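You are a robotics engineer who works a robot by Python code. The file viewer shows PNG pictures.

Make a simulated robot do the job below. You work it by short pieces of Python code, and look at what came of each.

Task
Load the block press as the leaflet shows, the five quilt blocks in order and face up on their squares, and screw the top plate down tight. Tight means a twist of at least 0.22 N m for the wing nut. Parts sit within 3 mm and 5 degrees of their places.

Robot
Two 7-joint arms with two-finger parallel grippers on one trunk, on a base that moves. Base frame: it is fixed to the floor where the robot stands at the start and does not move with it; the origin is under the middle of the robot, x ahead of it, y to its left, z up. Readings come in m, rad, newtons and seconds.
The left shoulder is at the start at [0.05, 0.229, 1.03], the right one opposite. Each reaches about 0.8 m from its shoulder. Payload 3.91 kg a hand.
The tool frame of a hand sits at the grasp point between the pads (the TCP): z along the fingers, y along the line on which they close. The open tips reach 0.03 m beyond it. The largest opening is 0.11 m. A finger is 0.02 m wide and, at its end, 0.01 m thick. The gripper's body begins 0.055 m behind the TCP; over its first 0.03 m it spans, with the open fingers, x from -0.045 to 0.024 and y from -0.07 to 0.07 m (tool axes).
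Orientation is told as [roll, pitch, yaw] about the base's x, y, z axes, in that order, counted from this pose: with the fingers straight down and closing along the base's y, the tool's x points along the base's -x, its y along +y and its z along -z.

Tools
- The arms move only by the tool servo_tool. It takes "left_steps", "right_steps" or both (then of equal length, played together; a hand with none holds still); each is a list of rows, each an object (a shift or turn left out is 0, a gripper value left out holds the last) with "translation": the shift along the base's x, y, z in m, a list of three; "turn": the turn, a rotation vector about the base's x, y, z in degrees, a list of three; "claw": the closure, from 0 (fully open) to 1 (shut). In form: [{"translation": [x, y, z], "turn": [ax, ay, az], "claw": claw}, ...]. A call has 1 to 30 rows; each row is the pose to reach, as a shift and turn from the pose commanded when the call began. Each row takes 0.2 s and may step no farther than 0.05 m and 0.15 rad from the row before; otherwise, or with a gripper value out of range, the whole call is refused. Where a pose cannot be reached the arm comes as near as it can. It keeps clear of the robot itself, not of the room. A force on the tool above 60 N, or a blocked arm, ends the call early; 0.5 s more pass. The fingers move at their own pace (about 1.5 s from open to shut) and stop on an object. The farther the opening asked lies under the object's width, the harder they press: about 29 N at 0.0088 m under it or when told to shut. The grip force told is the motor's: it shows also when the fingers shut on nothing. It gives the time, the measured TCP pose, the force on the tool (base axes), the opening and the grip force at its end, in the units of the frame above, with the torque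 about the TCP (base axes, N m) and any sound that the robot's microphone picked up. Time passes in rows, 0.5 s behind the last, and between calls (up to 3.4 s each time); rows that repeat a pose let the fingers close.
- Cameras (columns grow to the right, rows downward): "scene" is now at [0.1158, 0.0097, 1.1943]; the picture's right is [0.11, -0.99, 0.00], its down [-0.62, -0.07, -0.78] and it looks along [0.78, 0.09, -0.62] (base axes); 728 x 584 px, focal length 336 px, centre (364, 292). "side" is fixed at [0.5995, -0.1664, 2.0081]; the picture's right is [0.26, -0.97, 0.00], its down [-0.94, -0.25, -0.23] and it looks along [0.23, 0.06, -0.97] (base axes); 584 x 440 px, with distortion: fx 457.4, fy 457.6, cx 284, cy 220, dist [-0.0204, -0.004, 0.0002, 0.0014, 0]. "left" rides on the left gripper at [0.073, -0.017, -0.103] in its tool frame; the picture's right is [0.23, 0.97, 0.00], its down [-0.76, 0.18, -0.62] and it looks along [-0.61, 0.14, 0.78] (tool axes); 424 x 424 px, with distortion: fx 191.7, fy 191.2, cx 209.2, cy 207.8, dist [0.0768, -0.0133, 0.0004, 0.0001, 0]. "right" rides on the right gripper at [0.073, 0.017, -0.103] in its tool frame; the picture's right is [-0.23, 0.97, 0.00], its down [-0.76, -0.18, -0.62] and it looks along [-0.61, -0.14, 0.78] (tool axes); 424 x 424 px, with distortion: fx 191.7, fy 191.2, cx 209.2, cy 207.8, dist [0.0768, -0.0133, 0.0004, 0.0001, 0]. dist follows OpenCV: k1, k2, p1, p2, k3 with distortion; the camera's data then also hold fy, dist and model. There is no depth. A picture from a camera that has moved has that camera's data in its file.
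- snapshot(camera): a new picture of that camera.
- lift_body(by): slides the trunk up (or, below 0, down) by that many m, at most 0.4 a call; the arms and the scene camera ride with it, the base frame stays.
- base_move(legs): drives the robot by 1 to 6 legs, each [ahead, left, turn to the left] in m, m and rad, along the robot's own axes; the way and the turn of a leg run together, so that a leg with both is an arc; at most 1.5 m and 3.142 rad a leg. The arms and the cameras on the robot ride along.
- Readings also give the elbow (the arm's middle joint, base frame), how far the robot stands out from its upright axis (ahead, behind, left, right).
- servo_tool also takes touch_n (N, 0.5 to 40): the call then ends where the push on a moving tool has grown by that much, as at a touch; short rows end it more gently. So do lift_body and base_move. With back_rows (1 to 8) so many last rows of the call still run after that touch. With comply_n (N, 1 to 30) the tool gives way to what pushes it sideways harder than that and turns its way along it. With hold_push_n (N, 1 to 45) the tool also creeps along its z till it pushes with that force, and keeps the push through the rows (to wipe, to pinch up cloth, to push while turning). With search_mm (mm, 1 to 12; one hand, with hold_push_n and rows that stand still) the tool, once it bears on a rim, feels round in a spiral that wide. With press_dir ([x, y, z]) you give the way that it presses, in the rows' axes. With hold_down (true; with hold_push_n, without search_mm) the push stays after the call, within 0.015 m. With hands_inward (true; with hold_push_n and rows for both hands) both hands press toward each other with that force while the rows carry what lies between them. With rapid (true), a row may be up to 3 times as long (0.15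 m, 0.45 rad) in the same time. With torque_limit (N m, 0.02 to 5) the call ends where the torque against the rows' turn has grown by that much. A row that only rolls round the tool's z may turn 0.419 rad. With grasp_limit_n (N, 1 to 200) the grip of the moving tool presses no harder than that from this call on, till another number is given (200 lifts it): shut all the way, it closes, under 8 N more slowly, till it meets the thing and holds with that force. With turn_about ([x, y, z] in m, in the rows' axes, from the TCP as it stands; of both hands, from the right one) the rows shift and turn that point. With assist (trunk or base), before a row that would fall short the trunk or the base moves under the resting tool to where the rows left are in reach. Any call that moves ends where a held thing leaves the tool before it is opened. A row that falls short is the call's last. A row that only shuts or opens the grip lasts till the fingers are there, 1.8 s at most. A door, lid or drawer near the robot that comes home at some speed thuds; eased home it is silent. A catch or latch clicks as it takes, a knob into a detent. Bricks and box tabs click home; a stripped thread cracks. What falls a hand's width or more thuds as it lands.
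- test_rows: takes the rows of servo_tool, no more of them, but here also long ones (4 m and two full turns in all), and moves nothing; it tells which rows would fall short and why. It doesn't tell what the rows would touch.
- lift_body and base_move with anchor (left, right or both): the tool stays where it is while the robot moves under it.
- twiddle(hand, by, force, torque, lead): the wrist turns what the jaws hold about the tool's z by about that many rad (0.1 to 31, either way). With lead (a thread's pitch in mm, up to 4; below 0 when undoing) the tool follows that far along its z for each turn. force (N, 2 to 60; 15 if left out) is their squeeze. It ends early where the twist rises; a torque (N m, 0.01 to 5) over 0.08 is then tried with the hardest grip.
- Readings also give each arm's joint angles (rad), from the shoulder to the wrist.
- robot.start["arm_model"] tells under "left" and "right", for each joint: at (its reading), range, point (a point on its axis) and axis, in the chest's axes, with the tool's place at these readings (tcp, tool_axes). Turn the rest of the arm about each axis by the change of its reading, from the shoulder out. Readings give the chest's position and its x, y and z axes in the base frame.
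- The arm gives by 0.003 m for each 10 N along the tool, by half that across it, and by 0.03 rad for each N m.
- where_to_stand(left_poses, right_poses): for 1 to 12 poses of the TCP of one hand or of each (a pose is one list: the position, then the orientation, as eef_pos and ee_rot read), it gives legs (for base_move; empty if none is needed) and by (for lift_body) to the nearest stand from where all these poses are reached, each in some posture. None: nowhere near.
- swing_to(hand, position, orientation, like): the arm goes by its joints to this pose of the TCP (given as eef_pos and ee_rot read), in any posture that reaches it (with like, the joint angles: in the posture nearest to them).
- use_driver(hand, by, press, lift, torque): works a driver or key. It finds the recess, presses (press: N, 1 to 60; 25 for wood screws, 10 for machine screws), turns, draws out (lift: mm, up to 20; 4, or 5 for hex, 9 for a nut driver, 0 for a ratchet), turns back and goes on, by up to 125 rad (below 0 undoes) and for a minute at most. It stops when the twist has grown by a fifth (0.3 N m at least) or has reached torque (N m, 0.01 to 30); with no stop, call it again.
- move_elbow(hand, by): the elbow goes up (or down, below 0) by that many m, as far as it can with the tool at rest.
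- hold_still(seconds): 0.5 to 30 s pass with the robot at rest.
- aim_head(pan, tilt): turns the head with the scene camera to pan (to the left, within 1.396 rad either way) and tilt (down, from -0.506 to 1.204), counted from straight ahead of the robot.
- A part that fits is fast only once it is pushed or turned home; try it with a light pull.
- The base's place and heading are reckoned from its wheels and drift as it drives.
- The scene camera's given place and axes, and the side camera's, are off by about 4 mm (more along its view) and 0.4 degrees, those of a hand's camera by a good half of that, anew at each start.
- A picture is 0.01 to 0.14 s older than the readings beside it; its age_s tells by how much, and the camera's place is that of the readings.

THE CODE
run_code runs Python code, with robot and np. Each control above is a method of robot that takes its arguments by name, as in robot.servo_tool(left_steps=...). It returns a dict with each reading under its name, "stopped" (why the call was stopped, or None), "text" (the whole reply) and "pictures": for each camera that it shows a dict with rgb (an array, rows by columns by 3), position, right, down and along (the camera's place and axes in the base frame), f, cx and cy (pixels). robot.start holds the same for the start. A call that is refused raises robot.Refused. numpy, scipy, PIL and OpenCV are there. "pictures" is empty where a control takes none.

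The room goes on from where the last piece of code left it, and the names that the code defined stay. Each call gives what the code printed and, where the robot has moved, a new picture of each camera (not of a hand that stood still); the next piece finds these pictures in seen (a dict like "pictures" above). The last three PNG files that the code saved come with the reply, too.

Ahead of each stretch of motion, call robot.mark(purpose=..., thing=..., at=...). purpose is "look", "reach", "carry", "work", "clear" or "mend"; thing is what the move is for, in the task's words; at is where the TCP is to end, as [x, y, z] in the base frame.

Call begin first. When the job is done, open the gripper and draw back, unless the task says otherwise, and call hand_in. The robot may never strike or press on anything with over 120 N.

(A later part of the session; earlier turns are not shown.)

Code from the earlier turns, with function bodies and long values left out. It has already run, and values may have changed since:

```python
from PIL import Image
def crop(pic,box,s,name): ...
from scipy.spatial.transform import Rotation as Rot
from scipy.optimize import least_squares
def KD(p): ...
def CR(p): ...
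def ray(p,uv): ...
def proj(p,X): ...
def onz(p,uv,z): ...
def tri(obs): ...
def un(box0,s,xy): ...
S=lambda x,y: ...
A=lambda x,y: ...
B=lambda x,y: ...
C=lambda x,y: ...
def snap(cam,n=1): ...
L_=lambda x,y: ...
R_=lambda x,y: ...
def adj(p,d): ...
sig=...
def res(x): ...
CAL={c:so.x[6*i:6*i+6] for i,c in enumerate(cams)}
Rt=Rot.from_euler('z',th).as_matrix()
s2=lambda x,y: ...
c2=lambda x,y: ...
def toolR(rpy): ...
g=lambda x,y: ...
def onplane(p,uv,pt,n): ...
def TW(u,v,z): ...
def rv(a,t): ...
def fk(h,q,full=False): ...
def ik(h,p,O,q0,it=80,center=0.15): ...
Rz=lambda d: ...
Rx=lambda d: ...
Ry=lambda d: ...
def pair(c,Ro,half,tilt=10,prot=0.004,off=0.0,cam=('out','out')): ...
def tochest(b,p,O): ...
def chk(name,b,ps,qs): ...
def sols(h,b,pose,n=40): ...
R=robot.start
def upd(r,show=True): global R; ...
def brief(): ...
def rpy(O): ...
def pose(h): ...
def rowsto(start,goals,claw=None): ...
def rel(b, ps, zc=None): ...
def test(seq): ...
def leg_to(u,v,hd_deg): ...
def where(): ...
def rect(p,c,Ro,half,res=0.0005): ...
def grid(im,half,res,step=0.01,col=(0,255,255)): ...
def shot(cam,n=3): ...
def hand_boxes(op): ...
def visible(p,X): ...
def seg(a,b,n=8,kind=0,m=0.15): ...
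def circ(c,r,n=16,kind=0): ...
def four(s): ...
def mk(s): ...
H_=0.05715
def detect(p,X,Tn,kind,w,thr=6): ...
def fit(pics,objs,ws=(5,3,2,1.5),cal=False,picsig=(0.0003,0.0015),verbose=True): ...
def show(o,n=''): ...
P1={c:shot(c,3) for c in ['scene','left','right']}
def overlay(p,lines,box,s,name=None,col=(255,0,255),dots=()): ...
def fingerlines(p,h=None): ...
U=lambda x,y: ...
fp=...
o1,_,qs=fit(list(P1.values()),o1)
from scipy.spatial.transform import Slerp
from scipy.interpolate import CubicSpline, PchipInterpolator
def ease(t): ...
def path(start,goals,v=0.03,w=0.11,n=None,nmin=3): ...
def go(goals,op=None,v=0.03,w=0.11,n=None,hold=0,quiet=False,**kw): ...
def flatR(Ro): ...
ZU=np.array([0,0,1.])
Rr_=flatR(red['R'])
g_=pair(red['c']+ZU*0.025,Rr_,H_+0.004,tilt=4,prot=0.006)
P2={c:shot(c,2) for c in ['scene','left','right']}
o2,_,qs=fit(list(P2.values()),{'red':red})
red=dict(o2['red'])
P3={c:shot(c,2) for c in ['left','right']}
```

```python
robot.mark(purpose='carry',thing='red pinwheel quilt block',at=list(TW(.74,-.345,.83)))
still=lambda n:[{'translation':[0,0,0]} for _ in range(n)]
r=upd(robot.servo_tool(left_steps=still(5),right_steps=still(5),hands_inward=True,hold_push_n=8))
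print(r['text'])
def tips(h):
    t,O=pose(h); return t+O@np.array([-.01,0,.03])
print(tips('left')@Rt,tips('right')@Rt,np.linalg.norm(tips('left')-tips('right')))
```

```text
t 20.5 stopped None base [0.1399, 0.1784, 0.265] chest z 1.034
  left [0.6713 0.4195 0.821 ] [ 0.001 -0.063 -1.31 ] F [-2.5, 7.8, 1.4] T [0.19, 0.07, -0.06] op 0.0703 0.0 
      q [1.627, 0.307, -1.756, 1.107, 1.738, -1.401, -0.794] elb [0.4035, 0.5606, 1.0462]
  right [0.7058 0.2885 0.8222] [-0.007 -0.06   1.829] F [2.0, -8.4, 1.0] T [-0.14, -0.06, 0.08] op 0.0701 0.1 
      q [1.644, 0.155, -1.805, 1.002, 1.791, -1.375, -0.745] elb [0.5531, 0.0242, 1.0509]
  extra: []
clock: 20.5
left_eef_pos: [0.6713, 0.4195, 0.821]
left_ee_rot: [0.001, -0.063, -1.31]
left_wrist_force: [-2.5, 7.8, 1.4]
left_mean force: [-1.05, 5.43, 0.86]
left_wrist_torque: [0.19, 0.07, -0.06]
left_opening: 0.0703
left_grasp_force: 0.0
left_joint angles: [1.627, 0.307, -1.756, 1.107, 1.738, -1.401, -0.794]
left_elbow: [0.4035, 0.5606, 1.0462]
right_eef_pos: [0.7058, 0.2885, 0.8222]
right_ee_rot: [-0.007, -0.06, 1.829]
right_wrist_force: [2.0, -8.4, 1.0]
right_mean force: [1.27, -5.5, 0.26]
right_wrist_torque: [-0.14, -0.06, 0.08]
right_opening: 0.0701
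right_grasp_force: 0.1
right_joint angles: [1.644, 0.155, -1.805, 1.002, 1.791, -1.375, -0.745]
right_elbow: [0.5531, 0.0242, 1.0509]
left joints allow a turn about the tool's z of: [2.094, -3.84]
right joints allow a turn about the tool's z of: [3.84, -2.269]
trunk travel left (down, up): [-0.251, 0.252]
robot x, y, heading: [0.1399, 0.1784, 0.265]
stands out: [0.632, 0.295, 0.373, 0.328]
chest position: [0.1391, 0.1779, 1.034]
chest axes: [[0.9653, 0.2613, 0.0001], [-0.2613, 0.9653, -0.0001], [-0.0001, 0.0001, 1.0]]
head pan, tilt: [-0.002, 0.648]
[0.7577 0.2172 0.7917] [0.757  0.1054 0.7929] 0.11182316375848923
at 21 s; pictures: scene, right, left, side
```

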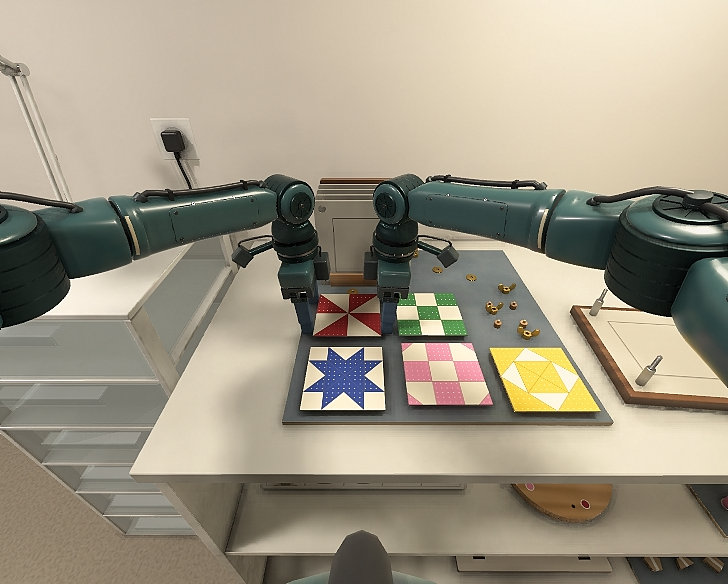

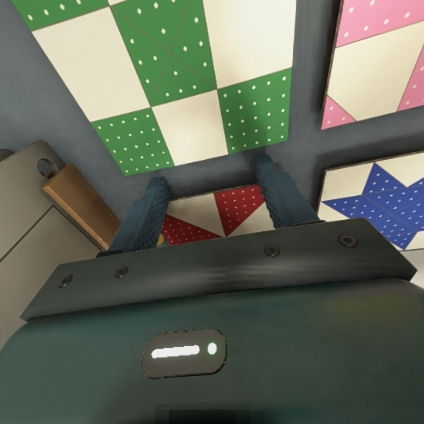

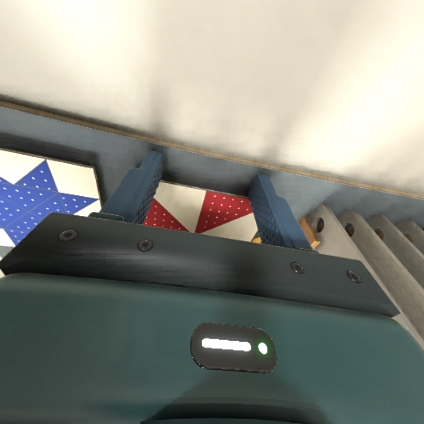

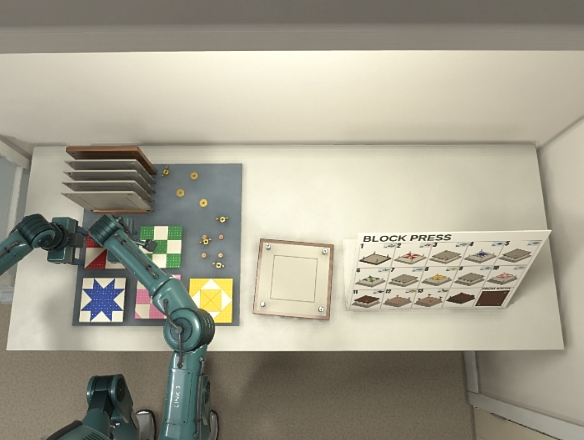

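```python
def holdframe():
    a,b=tips('left'),tips('right'); Ol,Or=pose('left')[1],pose('right')[1]
    y=(a-b)/np.linalg.norm(a-b); z=-(Ol[:,2]+Or[:,2]); z-=y*(z@y); z/=np.linalg.norm(z)
    return (a+b)/2,np.c_[np.cross(y,z),y,z]
def carry(st,goals,F=8,v=0.025,w=0.08,n=None,hold=0,quiet=False,**kw):
    pa=path({'o':st},[{'o':g} for g in goals],v,w,n)['o']; rows=rowsto(st,pa+[pa[-1]]*hold)
    return upd(robot.servo_tool(left_steps=rows,right_steps=rows,hands_inward=True,hold_push_n=F,turn_about=[float(a) for a in st[0]-pose('right')[0]],**kw),not quiet)
FREE=[.01,.01,.01,.05,.05,.05]
def inhand(o):
    c,Hh=holdframe(); print('   in hand: mm',((o['c']-c)@Hh*1000).round(1),'deg',np.round(Rot.from_matrix(Hh.T@o['R']).as_euler('xyz',degrees=True),2)); return (o['c']-c)@Hh,Hh.T@o['R']
def fromhand(o,ih):
    c,Hh=holdframe(); return dict(o,c=c+Hh@ih[0],R=Hh@ih[1])
P3=[shot(c,2) for c in ['scene','left','right']]
red=fit(P3,{'o':red})[0]['o']; show(red); ih=inhand(red)
carry((red['c'],red['R']),[(red['c']+ZU*.04,red['R'])],v=0.012)
P3=[shot(c,2) for c in ['scene','left','right']]
red=fit(P3,{'o':dict(fromhand(red,ih),sig=FREE)})[0]['o']; show(red); ih=inhand(red)
```

```text
fit: s/o:63@0.12 l/o:18@0.08 r/o:21@0.07
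 c(table) [0.7575 0.1624 0.7992] rpy(table,deg) [ 0.03 -0.01 -0.39]
   in hand: mm [0.1 1.  7. ] deg [ 0.62  0.22 -0.03]
t 22.0 stopped None base [0.1399, 0.1784, 0.265] chest z 1.034
  left [0.6713 0.4208 0.8606] [-0.002 -0.064 -1.312] F [-2.6, 6.4, -0.3] T [0.17, 0.09, -0.19] op 0.0703 0.1 
      q [1.681, 0.312, -1.717, 1.108, 1.759, -1.475, -0.794] elb [0.3968, 0.5607, 1.0629]
  right [0.7065 0.2876 0.8614] [-0.007 -0.06   1.827] F [2.8, -6.7, -0.1] T [-0.18, -0.09, 0.03] op 0.0701 0.1 
      q [1.7, 0.162, -1.761, 1.007, 1.806, -1.449, -0.74] elb [0.5516, 0.0203, 1.0707]
  extra: []
  fit: s/o:66@0.05 l/o:15@0.06 r/o:18@0.08
 c(table) [0.7561 0.1609 0.839 ] rpy(table,deg) [-0.12 -0.02 -0.56]
   in hand: mm [-1.6 -0.5  7.3] deg [ 0.26  0.13 -0.33]
at 22 s; pictures: scene, right, left, side
```

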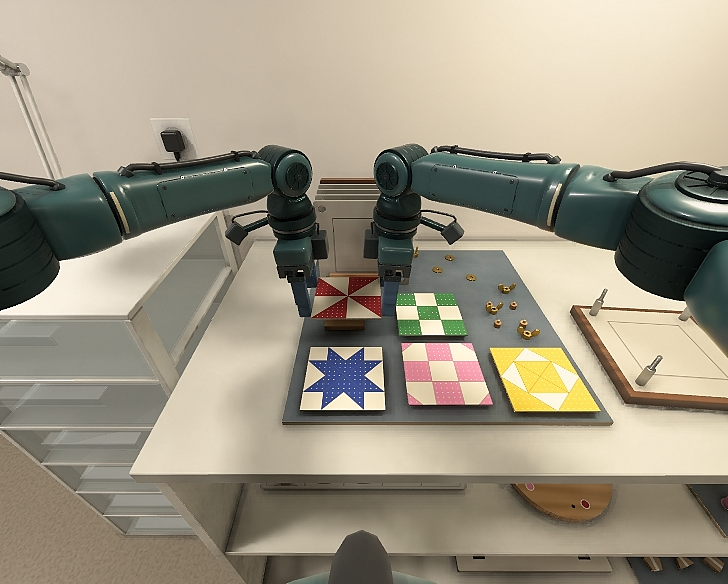

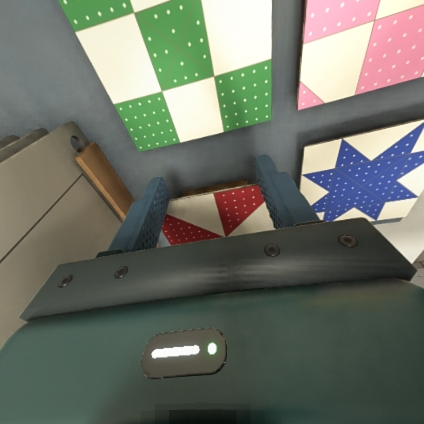

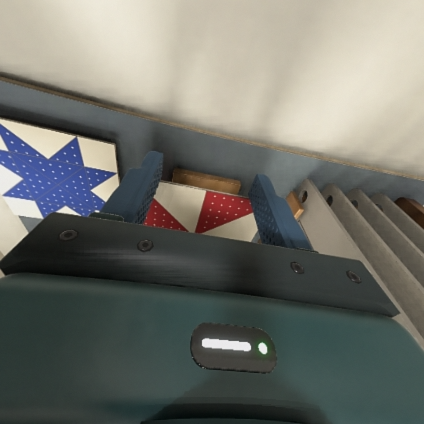

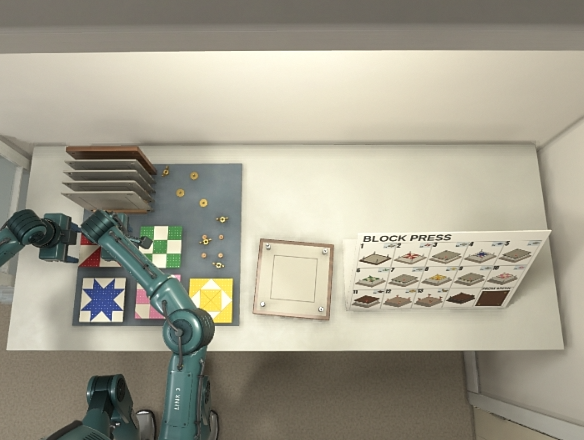

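```python
qn={h:np.array(R[h+'_joint angles']) for h in ('left','right')}
for b in [(0.16,-0.14,-35,1.03),(0.16,-0.18,-35,1.03),(0.16,-0.15,-42,1.03),(0.16,-0.2,-28,1.03)]:
    print(b)
    chk('board',b,pair(np.array([.67,-.341,.80]),Rz(-95.2),.089,tilt=4),qn)
    chk('block',b,pair(np.array([.67,-.341,.80]),Rz(-95.2),.057,tilt=4),qn)
```

```text
(0.16, -0.14, -35, 1.03)
board     left   err 0.000 0.00 marg 0.40 q [ 1.53  0.28 -1.53  0.73  1.58 -1.6  -2.17] elbow [ 0.62 -0.1   1.02] reach 0.584
board     right  err 0.000 0.00 marg 0.43 q [ 1.6   0.03 -1.66  1.43  1.56 -1.45  0.87] elbow [ 0.33 -0.53  1.04] reach 0.488
block     left   err 0.000 0.00 marg 0.43 q [ 1.54  0.37 -1.57  0.97  1.62 -1.58 -2.02] elbow [ 0.63 -0.07  1.02] reach 0.558
block     right  err 0.000 0.00 marg 0.36 q [ 1.58 -0.05 -1.63  1.24  1.55 -1.47  0.77] elbow [ 0.34 -0.51  1.03] reach 0.519
(0.16, -0.18, -35, 1.03)
board     left   err 0.000 0.00 marg 0.42 q [ 1.54  0.45 -1.57  0.96  1.61 -1.59 -2.11] elbow [ 0.64 -0.09  1.02] reach 0.559
board     right  err 0.000 0.00 marg 0.34 q [ 1.6  -0.06 -1.66  1.41  1.56 -1.45  0.95] elbow [ 0.34 -0.54  1.04] reach 0.492
block     left   err 0.000 0.00 marg 0.44 q [ 1.56  0.52 -1.59  1.16  1.63 -1.56 -1.98] elbow [ 0.64 -0.07  1.03] reach 0.532
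block     right  err 0.000 0.00 marg 0.27 q [ 1.58 -0.13 -1.63  1.22  1.54 -1.47  0.84] elbow [ 0.35 -0.52  1.03] reach 0.523
(0.16, -0.15, -42, 1.03)
board     left   err 0.000 0.00 marg 0.43 q [ 1.54  0.58 -1.57  1.04  1.62 -1.58 -2.04] elbow [ 0.65 -0.08  1.02] reach 0.550
board     right  err 0.000 0.00 marg 0.25 q [ 1.58 -0.15 -1.63  1.28  1.55 -1.46  0.79] elbow [ 0.31 -0.51  1.03] reach 0.513
block     left   err 0.000 0.00 marg 0.45 q [ 1.55  0.64 -1.59  1.22  1.63 -1.56 -1.92] elbow [ 0.66 -0.06  1.02] reach 0.523
block     right  err 0.000 0.00 marg 0.16 q [ 1.56 -0.24 -1.61  1.07  1.53 -1.48  0.68] elbow [ 0.33 -0.48  1.02] reach 0.545
(0.16, -0.2, -28, 1.03)
board     left   err 0.000 0.00 marg 0.41 q [ 1.54  0.28 -1.55  0.81  1.59 -1.6  -2.21] elbow [ 0.61 -0.11  1.02] reach 0.576
board     right  err 0.000 0.00 marg 0.45 q [ 1.62  0.05 -1.67  1.52  1.56 -1.44  1.08] elbow [ 0.37 -0.57  1.04] reach 0.470
block     left   err 0.000 0.00 marg 0.43 q [ 1.55  0.36 -1.59  1.05  1.63 -1.57 -2.06] elbow [ 0.62 -0.08  1.02] reach 0.549
block     right  err 0.000 0.00 marg 0.39 q [ 1.6  -0.01 -1.65  1.36  1.55 -1.46  0.97] elbow [ 0.38 -0.55  1.04] reach 0.500
at 22 s; pictures: none, as the robot has not moved
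```

```python
def boxpts(lo,hi,n=4):
    g=np.stack(np.meshgrid(*[np.linspace(lo[i],hi[i],n) for i in range(3)],indexing='ij'),-1).reshape(-1,3); return g
def handpts(h,op):
    s=-1 if h=='left' else 1
    e=max(.057,op/2+.016)
    L=[boxpts((-.026,-e,-.105),(.026,e,-.054),5),boxpts((-.046,-.02,-.1),(-.02,.02,-.06),2),boxpts((.058,s*.017-.022,-.135),(.103,s*.017+.022,-.095),3)]
    for k in (1,-1): L.append(boxpts((-.01,k*op/2,-.055),(.01,k*(op/2+.011),.03),4))
    for z in (-.11,-.14,-.19,-.22): L.append(np.array([[.04*np.cos(a),.04*np.sin(a),z] for a in np.arange(8)*np.pi/4]))
    return np.concatenate(L)
def dbox(X,lo,hi): return np.linalg.norm(np.maximum(np.maximum(np.array(lo)-X,X-np.array(hi)),0),axis=1).min()
la=np.array([.592,0,.778]); lb=np.array([.7385,0,1.044])
def dleaf(X):
    # wedge: leaning card with its stand behind
    e=(lb-la)/np.linalg.norm(lb-la); n=np.array([-e[2],0,e[0]])
    d1=(X-la)@n; d2=X[:,2]-1.046; d3=X[:,0]-.785
    dv=X[:,1]-(-.489+.014*np.clip((X[:,0]-.592)/.146,0,1))
    return np.linalg.norm(np.maximum(np.c_[np.maximum(d1,0),np.maximum(d2,d3),dv],0),axis=1).min()
RACK=[(.85,.04,.78),(.99,.222,.966)]
def clear(X):  # table frame points
    return dict(leaf=dleaf(X),rack=dbox(X,*RACK),wall=1.056-X[:,0].max(),press=dbox(X,(.575,-.43,.78),(.76,-.25,.857)))
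def sweep(b0,b1,ps,half,obj):
    # ps,obj given in the table frame at stand b0
    X=np.concatenate([ps[h][0]+handpts(h,.07)@ps[h][1].T for h in ps]+[obj[0]+boxpts((-half,-half,-.01),(half,half,0),7)@obj[1].T])
    X=(X-[b0[0],b0[1],0])@Rz(b0[2]); dth=np.radians(b1[2]-b0[2]); d=np.array([b1[0]-b0[0],b1[1]-b0[1],0]); m={}
    for t in np.linspace(0,1,21):
        pos=np.array([b0[0],b0[1],0])+Rz(np.degrees(dth*(t-1)/2))@d*(np.sin(dth*t/2)/np.sin(dth/2))
        for k,v_ in clear(pos+X@Rz(b0[2]+np.degrees(dth*t)).T).items(): m[k]=round(min(m.get(k,9),v_),3)
    return m
SP=(0.16,-0.17,-33); SK=(0.18,0.135,0)
for half in (.057,.089):
    c=np.array([.18+.48,.135+.11,.905]); print(half,sweep(SK,SP,pair(c,Rz(-30),half,tilt=4),half,(c,Rz(-30))))
def relpose(x,y,z,yaw):
    bx,by,hd=R['robot x, y, heading']; Rh=Rz(np.degrees(hd)); return np.array([bx,by,0])+Rh@np.array([x,y,z]),Rh@Rz(yaw)
cp=relpose(.48,.11,.905,-30)
carry((red['c'],red['R']),[cp],v=0.02,w=0.06)
P3=[shot(c,1) for c in ['left','right']]
red=fit(P3,{'o':dict(fromhand(red,ih),sig=FREE)})[0]['o']; show(red); ih=inhand(red)
```

```text
0.057 {'leaf': np.float64(0.088), 'rack': np.float64(0.058), 'wall': np.float64(0.236), 'press': np.float64(0.038)}
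0.089 {'leaf': np.float64(0.056), 'rack': np.float64(0.037), 'wall': np.float64(0.212), 'press': np.float64(0.038)}
t 24.7 stopped None base [0.1399, 0.1784, 0.265] chest z 1.034
  left [0.5886 0.4766 0.9278] [ 0.    -0.056 -1.817] F [2.7, 8.3, -0.8] T [0.19, -0.1, -0.11] op 0.0704 0.1 
      q [1.784, 0.628, -1.625, 1.485, 1.789, -1.637, -1.216] elb [0.3341, 0.6378, 1.0895]
  right [0.5582 0.345  0.9274] [-0.004 -0.05   1.323] F [-2.5, -7.8, -0.1] T [-0.23, 0.12, 0.17] op 0.0702 0.7 
      q [1.869, 0.105, -1.682, 1.449, 1.859, -1.482, 0.264] elb [0.5412, 0.0356, 1.1252]
  extra: []
  fit: l/o:16@0.08 r/o:21@0.08
 c(table) [0.6587 0.2459 0.9052] rpy(table,deg) [  0.    -0.29 -29.32]
   in hand: mm [-1.8 -1.3  7.1] deg [-0.24 -0.19 -1.43]
at 25 s; pictures: scene, right, left, side
```

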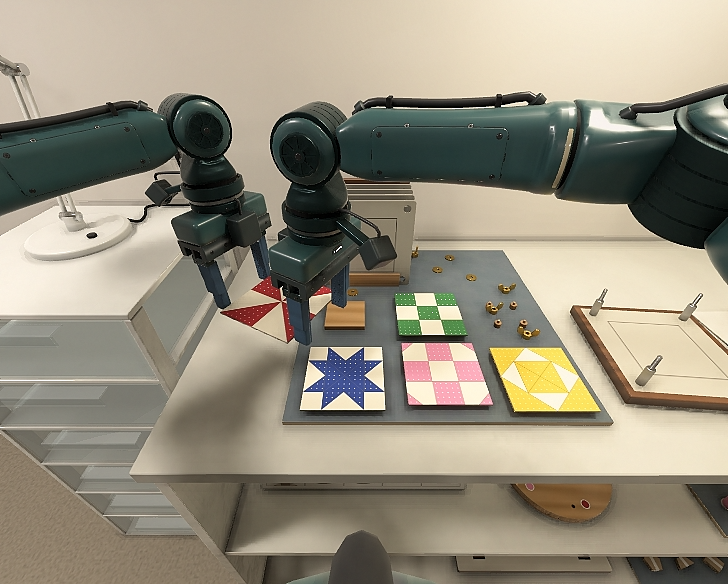

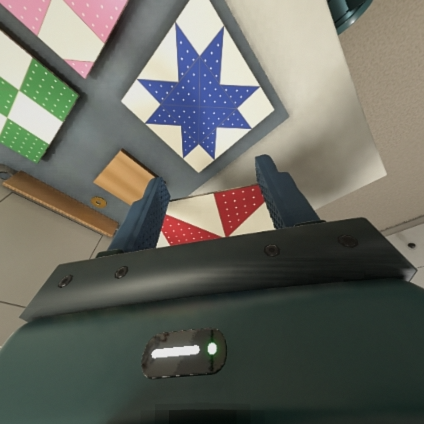

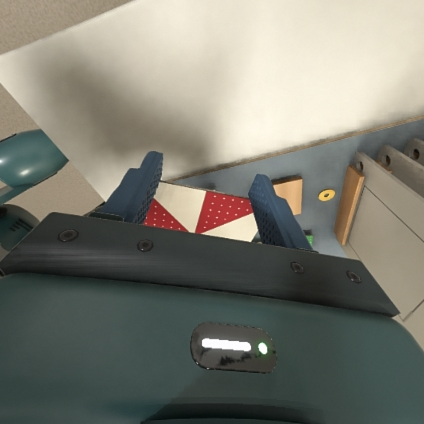

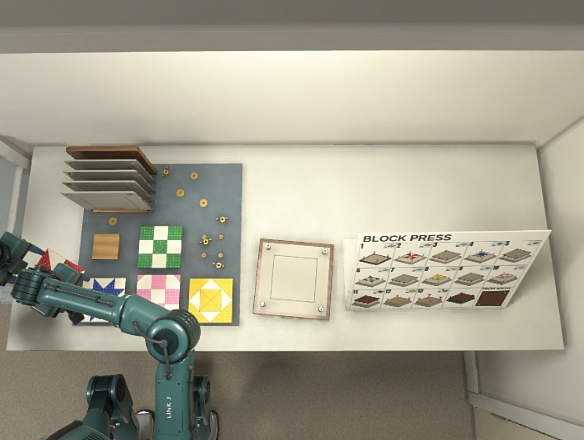

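```python
upd(robot.base_move(legs=[leg_to(*SP)])); where()
P3=[shot(c,2) for c in ['scene','left','right']]
red=fit(P3,{'o':dict(fromhand(red,ih),sig=FREE)})[0]['o']; show(red); ih=inhand(red)
```

```text
t 29.5 stopped None base [0.1985, -0.1255, -0.31] chest z 1.0344
  left [ 0.7363 -0.1176  0.9276] [-0.001 -0.056 -2.397] F [5.2, 6.8, 0.6] T [0.08, -0.18, -0.17] op 0.0704 0.3 
      q [1.784, 0.627, -1.623, 1.484, 1.791, -1.639, -1.22] elb [0.6098, 0.1539, 1.0874]
  right [ 0.6374 -0.2114  0.9265] [-0.004 -0.055  0.741] F [-5.8, -6.3, -1.1] T [-0.07, 0.2, 0.05] op 0.0702 0.4 
      q [1.869, 0.105, -1.682, 1.449, 1.857, -1.48, 0.265] elb [0.4512, -0.4607, 1.1217]
  extra: []
stand (table frame) [ 0.1587 -0.1731] -32.94285060664881
  fit: s/o:30@0.09 l/o:15@0.05 r/o:18@0.07
 c(table) [ 0.6194 -0.3397  0.9056] rpy(table,deg) [  0.61  -0.4  -62.85]
   in hand: mm [ 0.7 -0.7  7.9] deg [ 0.05 -0.32 -1.42]
at 30 s; pictures: scene, right, left, side
```

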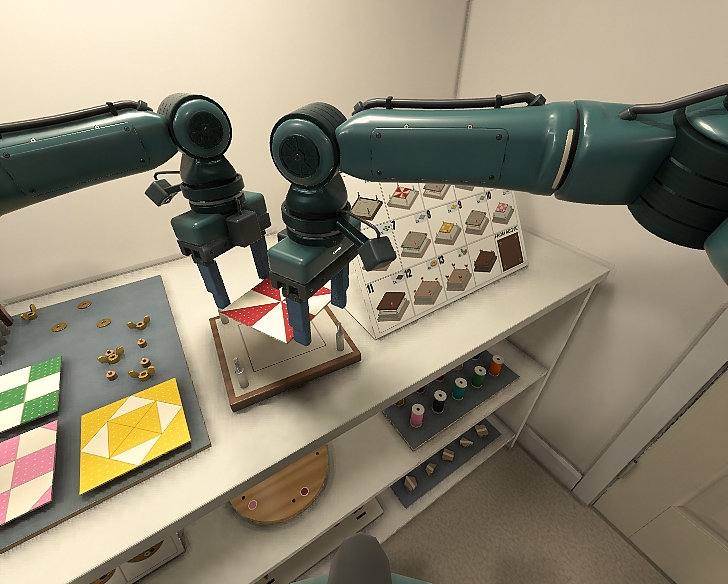

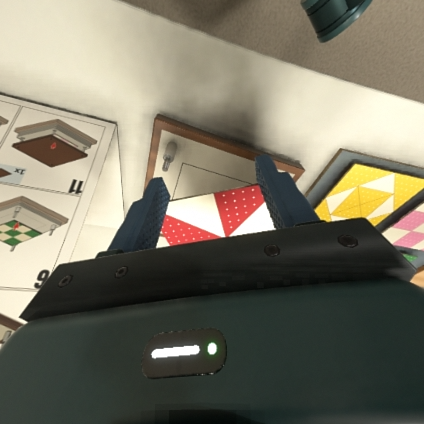

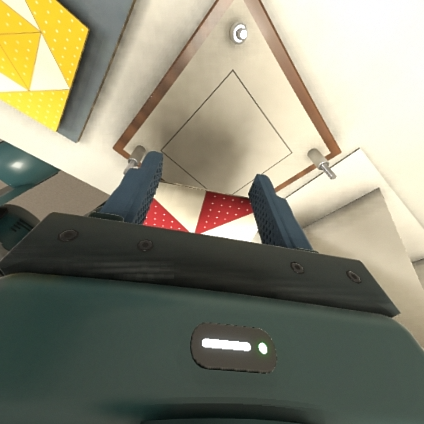

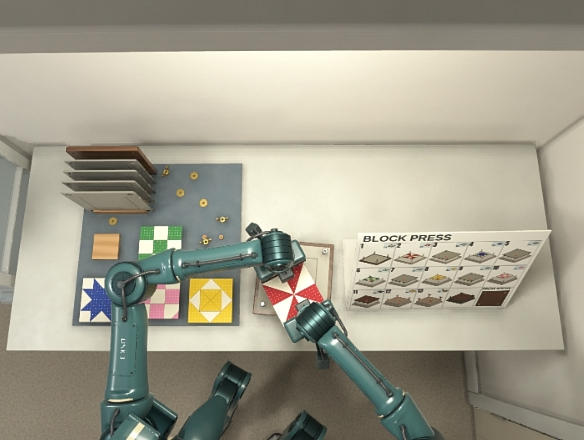

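```python
def occl(o,half):
    def m(q,X):
        oo=(q['position']-o['c'])@o['R']; d=(X-q['position'])@o['R']; t=-oo[2]/d[:,2]; Y=oo+d*t[:,None]
        return ~((t>0)&(t<1)&(np.abs(Y[:,:2]).max(1)<half+0.004))
    return m
def sqmodel(hs,hb=None):
    s=seg((hs,-hs),(hs,hs),14,kind=1,m=.06)
    if hb: s+=seg((hb,-.06),(hb,.06),8,m=0)
    return mk(four(s))
sq=dict(model=sqmodel(.0575),c=TW(.669,-.341,.799),R=Rt@Rz(-95.2),sig=[.02,.02,.003,.003,.003,.1],mask=occl(red,H_))
for hs in (.057,.0575,.058,.0585):
    o,_,qs=fit(P3,{'sq':dict(sq,model=sqmodel(hs))},ws=(8,5,3,2,1.5)); show(o['sq'],hs)
sq=o['sq']
ims=[grid(rect(q,sq['c'],sq['R'],.11,.0004),.11,.0004,.01) for q in qs]
Image.fromarray(np.hstack(ims)).save('a.png')
crop(P3[1],(200,0,360,200),6,'b.png'); crop(P3[2],(140,100,310,190),8,'c.png')
```

```text
fit: s/sq:35@0.09 l/sq:44@0.05 r/sq:18@0.07
0.057 c(table) [ 0.6696 -0.3419  0.801 ] rpy(table,deg) [ -0.    -0.01 -95.42]
  fit: s/sq:36@0.06 l/sq:44@0.10 r/sq:18@0.16
0.0575 c(table) [ 0.6699 -0.3422  0.7996] rpy(table,deg) [ -0.03   0.04 -95.48]
  fit: s/sq:36@0.09 l/sq:44@0.29 r/sq:19@0.32
0.058 c(table) [ 0.67   -0.3425  0.7989] rpy(table,deg) [ -0.04   0.04 -95.64]
  fit: s/sq:35@0.08 l/sq:37@0.14 r/sq:19@0.22
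0.0585 c(table) [ 0.6709 -0.3427  0.8005] rpy(table,deg) [ -0.     0.   -95.59]
at 30 s; pictures: a.png, b.png, c.png
```

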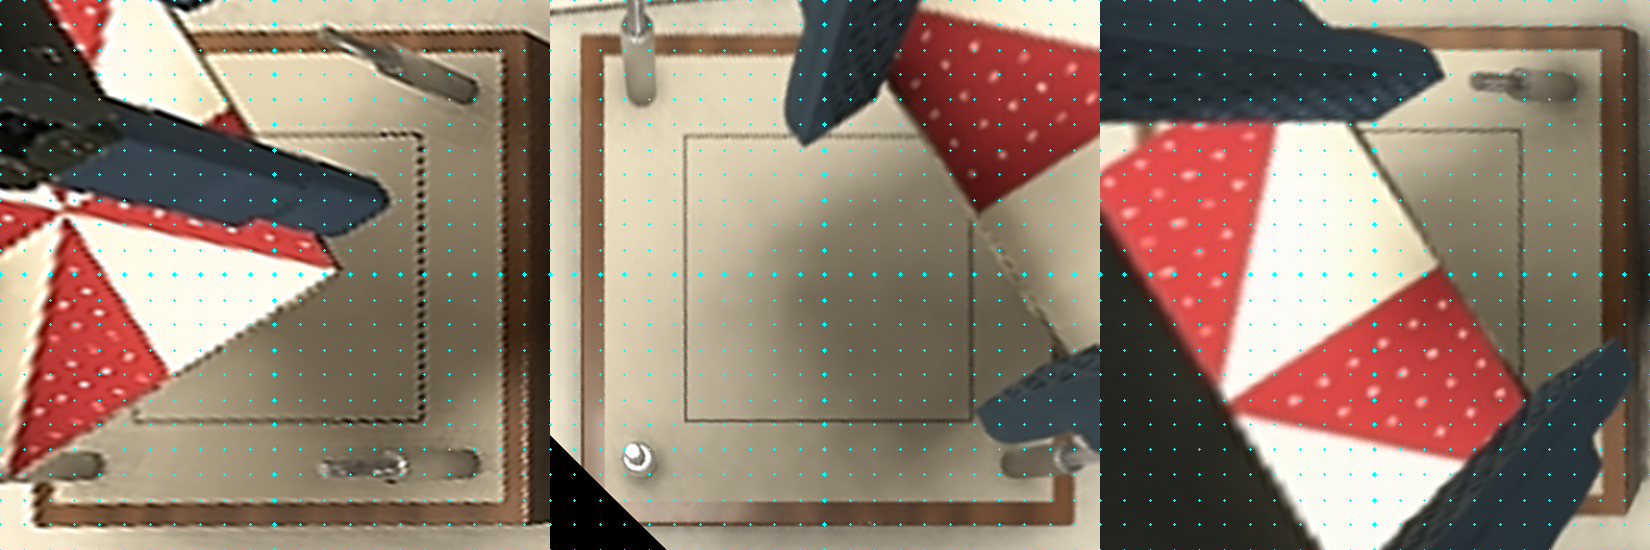

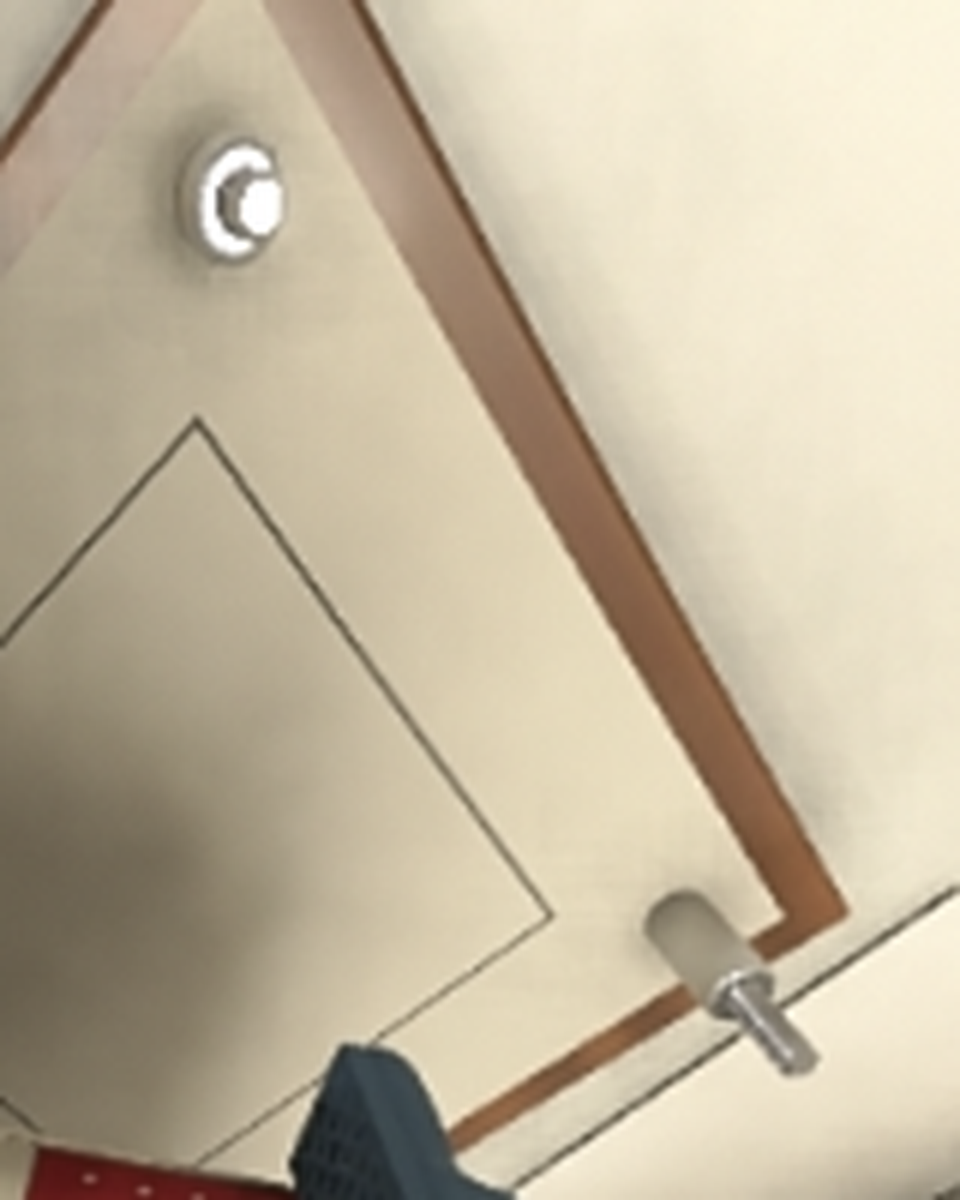

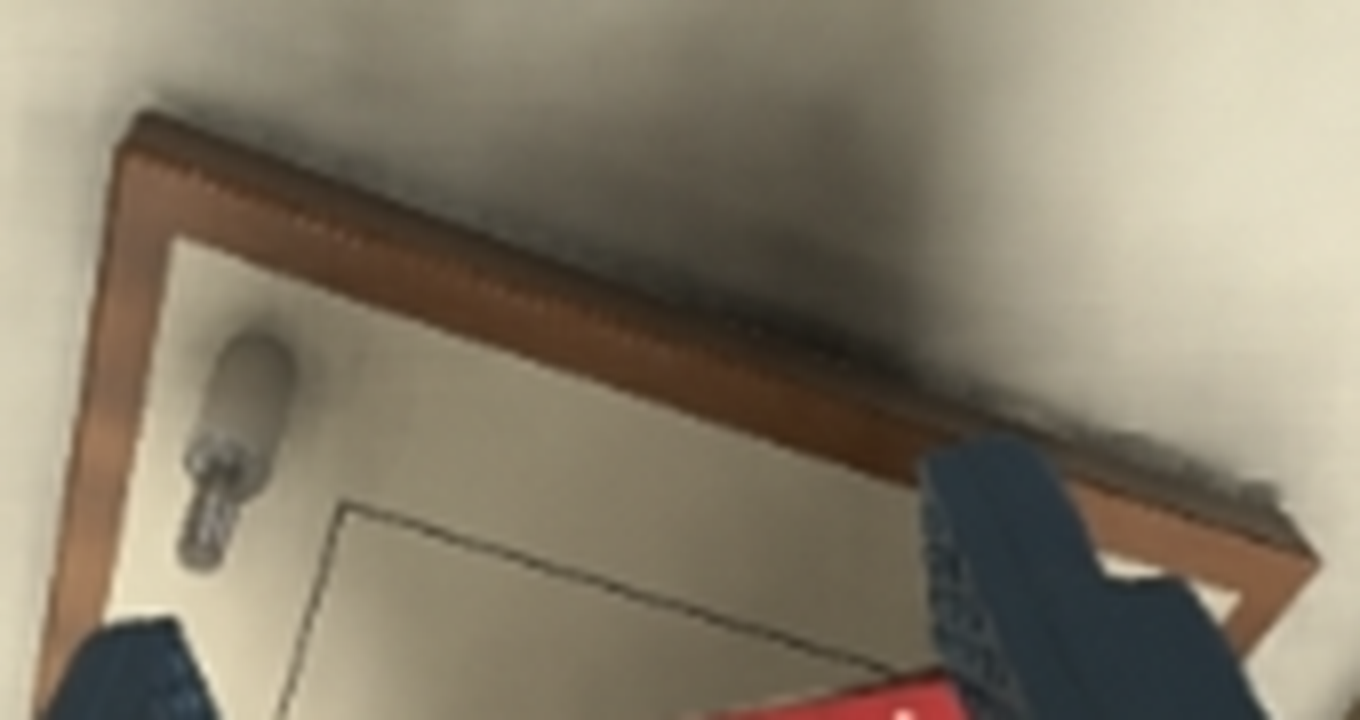

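```python
sq=fit(P3,{'sq':dict(sq,model=sqmodel(.0572))})[0]['sq']; show(sq)
Rs=flatR(sq['R'])
carry((red['c'],red['R']),[(sq['c']+ZU*.075,Rs),(sq['c']+ZU*.02,Rs)],v=0.02,w=0.06)
def relcheck(o,sq,half,cams=('scene','left','right'),n=2,each=True):
    global PP,QS
    PP=[shot(c,n) for c in cams]
    o=dict(fromhand(o,ih),sig=FREE); s=dict(sq,mask=occl(o,half),sig=[.004,.004,.001,.002,.002,.02])
    out,_,QS=fit(PP,{'o':o,'sq':s},ws=(4,2.5,1.5)); show(out['o'],'held'); show(out['sq'],'square')
    def d(a,b): return ((a['c']-b['c'])@b['R']*1000).round(1),np.round(Rot.from_matrix(b['R'].T@a['R']).as_euler('xyz',degrees=True),2)
    print('  held in square frame',*d(out['o'],out['sq']))
    if each:
        for p in PP:
            e,_,_=fit([p],{k:dict(out[k],sig=[.004,.004,.0003,.002,.002,.02]) for k in out},ws=(2.5,1.5),verbose=False); print('    ',p['cam'],*d(e['o'],e['sq']))
    return out['o'],out['sq']
red,sq=relcheck(red,sq,H_); ih=inhand(red)
```

```text
fit: s/sq:35@0.04 l/sq:44@0.04 r/sq:18@0.10
 c(table) [ 0.6697 -0.342   0.8005] rpy(table,deg) [ -0.01   0.01 -95.44]
t 33.2 stopped None base [0.1985, -0.1258, -0.31] chest z 1.0344
  left [ 0.8034 -0.14    0.8418] [-0.01  -0.068 -2.966] F [7.1, 1.3, -0.7] T [0.08, -0.21, -0.02] op 0.0704 0.1 
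      q [1.588, 0.426, -1.613, 1.063, 1.662, -1.587, -2.018] elb [0.6263, 0.0928, 1.0383]
  right [ 0.6689 -0.1654  0.8431] [ 0.006 -0.05   0.175] F [-7.6, -2.1, -0.8] T [-0.12, 0.18, 0.01] op 0.0703 0.7 
      q [1.724, -0.099, -1.785, 1.229, 1.763, -1.372, 0.81] elb [0.4809, -0.4048, 1.0761]
  extra: []
  fit: s/o:15@0.19 s/sq:13@0.06 l/o:16@0.20 l/sq:10@0.04 r/o:20@0.20 r/sq:10@0.12
held c(table) [ 0.6688 -0.3398  0.82  ] rpy(table,deg) [ -0.28   0.01 -94.52]
square c(table) [ 0.6695 -0.3413  0.799 ] rpy(table,deg) [ -0.01   0.01 -95.27]
  held in square frame [-1.4 -0.8 21. ] [-0.27 -0.    0.75]
     scene [-1.3 -0.1 21. ] [-0.26  0.    0.31]
     left [-2.8 -0.7 21. ] [-0.26 -0.02 -0.13]
     right [-0.1 -1.  21. ] [-0.26  0.01  0.27]
   in hand: mm [-0.  -1.5  6.9] deg [ 0.27 -0.45 -0.23]
at 33 s; pictures: scene, right, left, side
```

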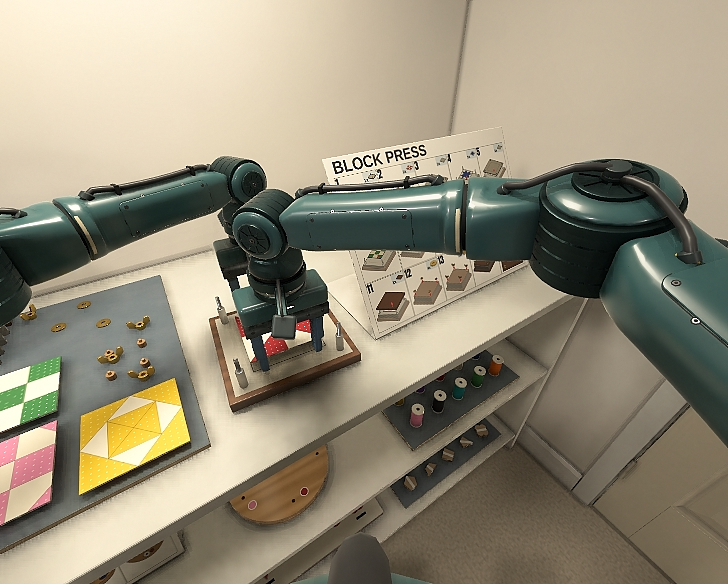

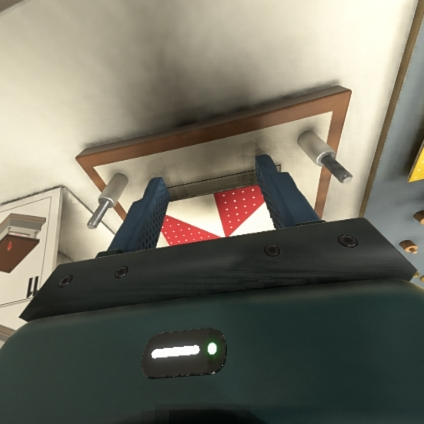

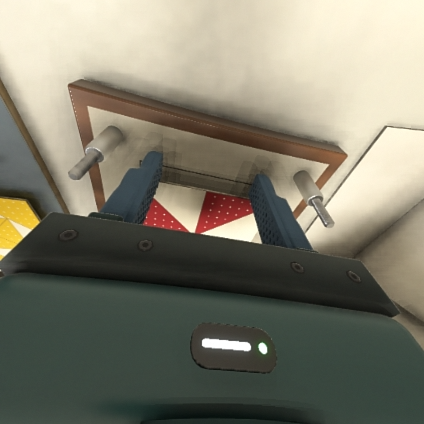

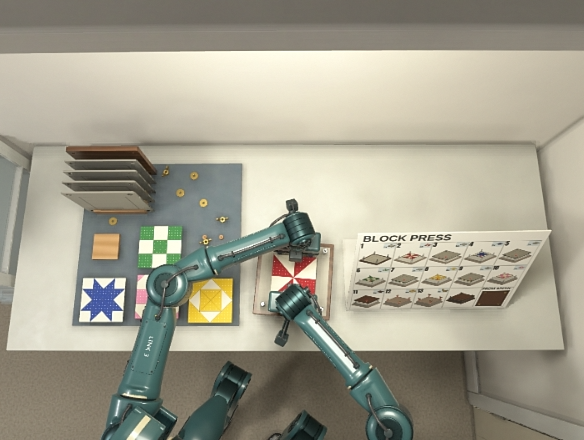

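```python
def fit(pics,objs,ws=(5,3,2,1.5),cal=False,picsig=(0.0005,0.002),verbose=True):
    names=list(objs); no=len(names); cs=sorted({p['cam'] for p in pics}) if cal else []
    x=np.zeros(6*(no+len(pics)+len(cs)))
    def ob(x,i):
        o=objs[names[i]]; d=x[6*i:6*i+6]; return o['c']+o['R']@d[:3],o['R']@Rot.from_rotvec(d[3:]).as_matrix()
    def pc(x,j):
        d=CAL[pics[j]['cam']]+x[6*(no+j):6*(no+j)+6]
        if cal: k=no+len(pics)+cs.index(pics[j]['cam']); d=d+x[6*k:6*k+6]
        return adj(pics[j],d)
    sg=np.concatenate([objs[n]['sig'] for n in names]+[[picsig[0]*(2 if p['cam']=='scene' else 1)]*3+[picsig[1]]*3 for p in pics]+[sig[c] for c in cs])
    x0=np.r_[np.zeros(6*(no+len(pics))),np.concatenate([-CAL[c] for c in cs]) if cs else []]
    global MM
    for w in ws:
        M=[]
        for j in range(len(pics)):
            q=pc(x,j)
            for i,n in enumerate(names):
                o=objs[n]
                if 'cams' in o and q['cam'] not in o['cams']: continue
                c,Ro=ob(x,i); X,Tn,kd=o['model']((q['position']-c)@Ro) if callable(o['model']) else o['model']
                idx,uv,nn=detect(q,c+X@Ro.T,Tn@Ro.T,kd,w)
                if o.get('mask') and len(idx):
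                    k=o['mask'](q,(c+X@Ro.T)[idx]); idx,uv,nn=idx[k],uv[k],nn[k]
                if len(idx)>2: M.append((j,i,X[idx],uv,nn))
        def rs(x,raw=False):
            qs=[pc(x,j) for j in range(len(pics))]; os_=[ob(x,i) for i in range(no)]; r=[]
            for j,i,X,uv,nn in M: r.append(((proj(qs[j],os_[i][0]+X@os_[i][1].T)-uv)*nn).sum(1))
            if raw: return r
            r=np.concatenate(r); s_=0.25*w
            r=np.sign(r)*s_*np.sqrt(np.log1p((r/s_)**2))
            return np.r_[r/0.5,(x-x0)/sg]
        x=least_squares(rs,x,x_scale=np.minimum(sg,0.01),max_nfev=12).x
    MM=[(m,r) for m,r in zip(M,rs(x,True))]
    if verbose: print('  fit:',' '.join(f"{pics[j]['cam'][0]}/{names[i]}:{len(r)}@{np.median(np.abs(r)):.2f}" for (j,i,*_),r in MM))
    out={n:dict(objs[n],c=ob(x,i)[0],R=ob(x,i)[1]) for i,n in enumerate(names)}
    newcal={c:CAL[c]+x[6*(no+len(pics)+k):6*(no+len(pics)+k)+6] for k,c in enumerate(cs)}
    return out,newcal,[pc(x,j) for j in range(len(pics))]
def cyl(cam,c,r,z0,z1,n):
    d=np.array([cam[0]-c[0],cam[1]-c[1],0]); L=np.linalg.norm(d); d/=L; e=np.array([-d[1],d[0],0]); s=[]
    if L<4*r: return s
    k=r/L
    for sg_ in (1,-1):
        p=np.array([c[0],c[1],0])+r*(k*d+sg_*np.sqrt(1-k*k)*e); s+=seg(p+ZU*z0,p+ZU*z1,n,m=0)
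    return s
G=dict(a=.074,rs=.006,rr=.003,hs=.030,hr=.055,hb=.089,hbase=.099)
def presslines(o,cam,G=G):
    L=[]; W=lambda p:o['c']+o['R']@np.array(p)
    for sx in (1,-1):
        for sy in (1,-1):
            for r,z in ((G['rs'],0),(G['rs'],G['hs']),(G['rr'],G['hr'])):
                L.append([W((sx*G['a']+r*np.cos(t),sy*G['a']+r*np.sin(t),z)) for t in np.linspace(0,2*np.pi,13)])
    for h in (G['hb'],G['hbase'],.0572): L.append([W((a*h,b*h,0)) for a,b in ((1,1),(1,-1),(-1,-1),(-1,1),(1,1))])
    return L
sq2=fit(PP,{'sq':dict(sq,model=sqmodel(.0572,.089),sig=[.004,.004,.002,.002,.002,.02])})
show(sq2[0]['sq']); QS=sq2[2]; sq=sq2[0]['sq']
overlay(QS[1],presslines(sq,0),(55,70,365,240),5,'a.png'); overlay(QS[2],presslines(sq,0),(65,75,375,240),5,'b.png');overlay(QS[0],presslines(sq,0),(200,285,370,420),8,'c.png')
```

```text
fit: s/sq:33@0.18 l/sq:21@0.20 r/sq:18@0.15
 c(table) [ 0.6695 -0.3395  0.7995] rpy(table,deg) [  0.     0.   -95.28]
at 33 s; pictures: a.png, b.png, c.png
```

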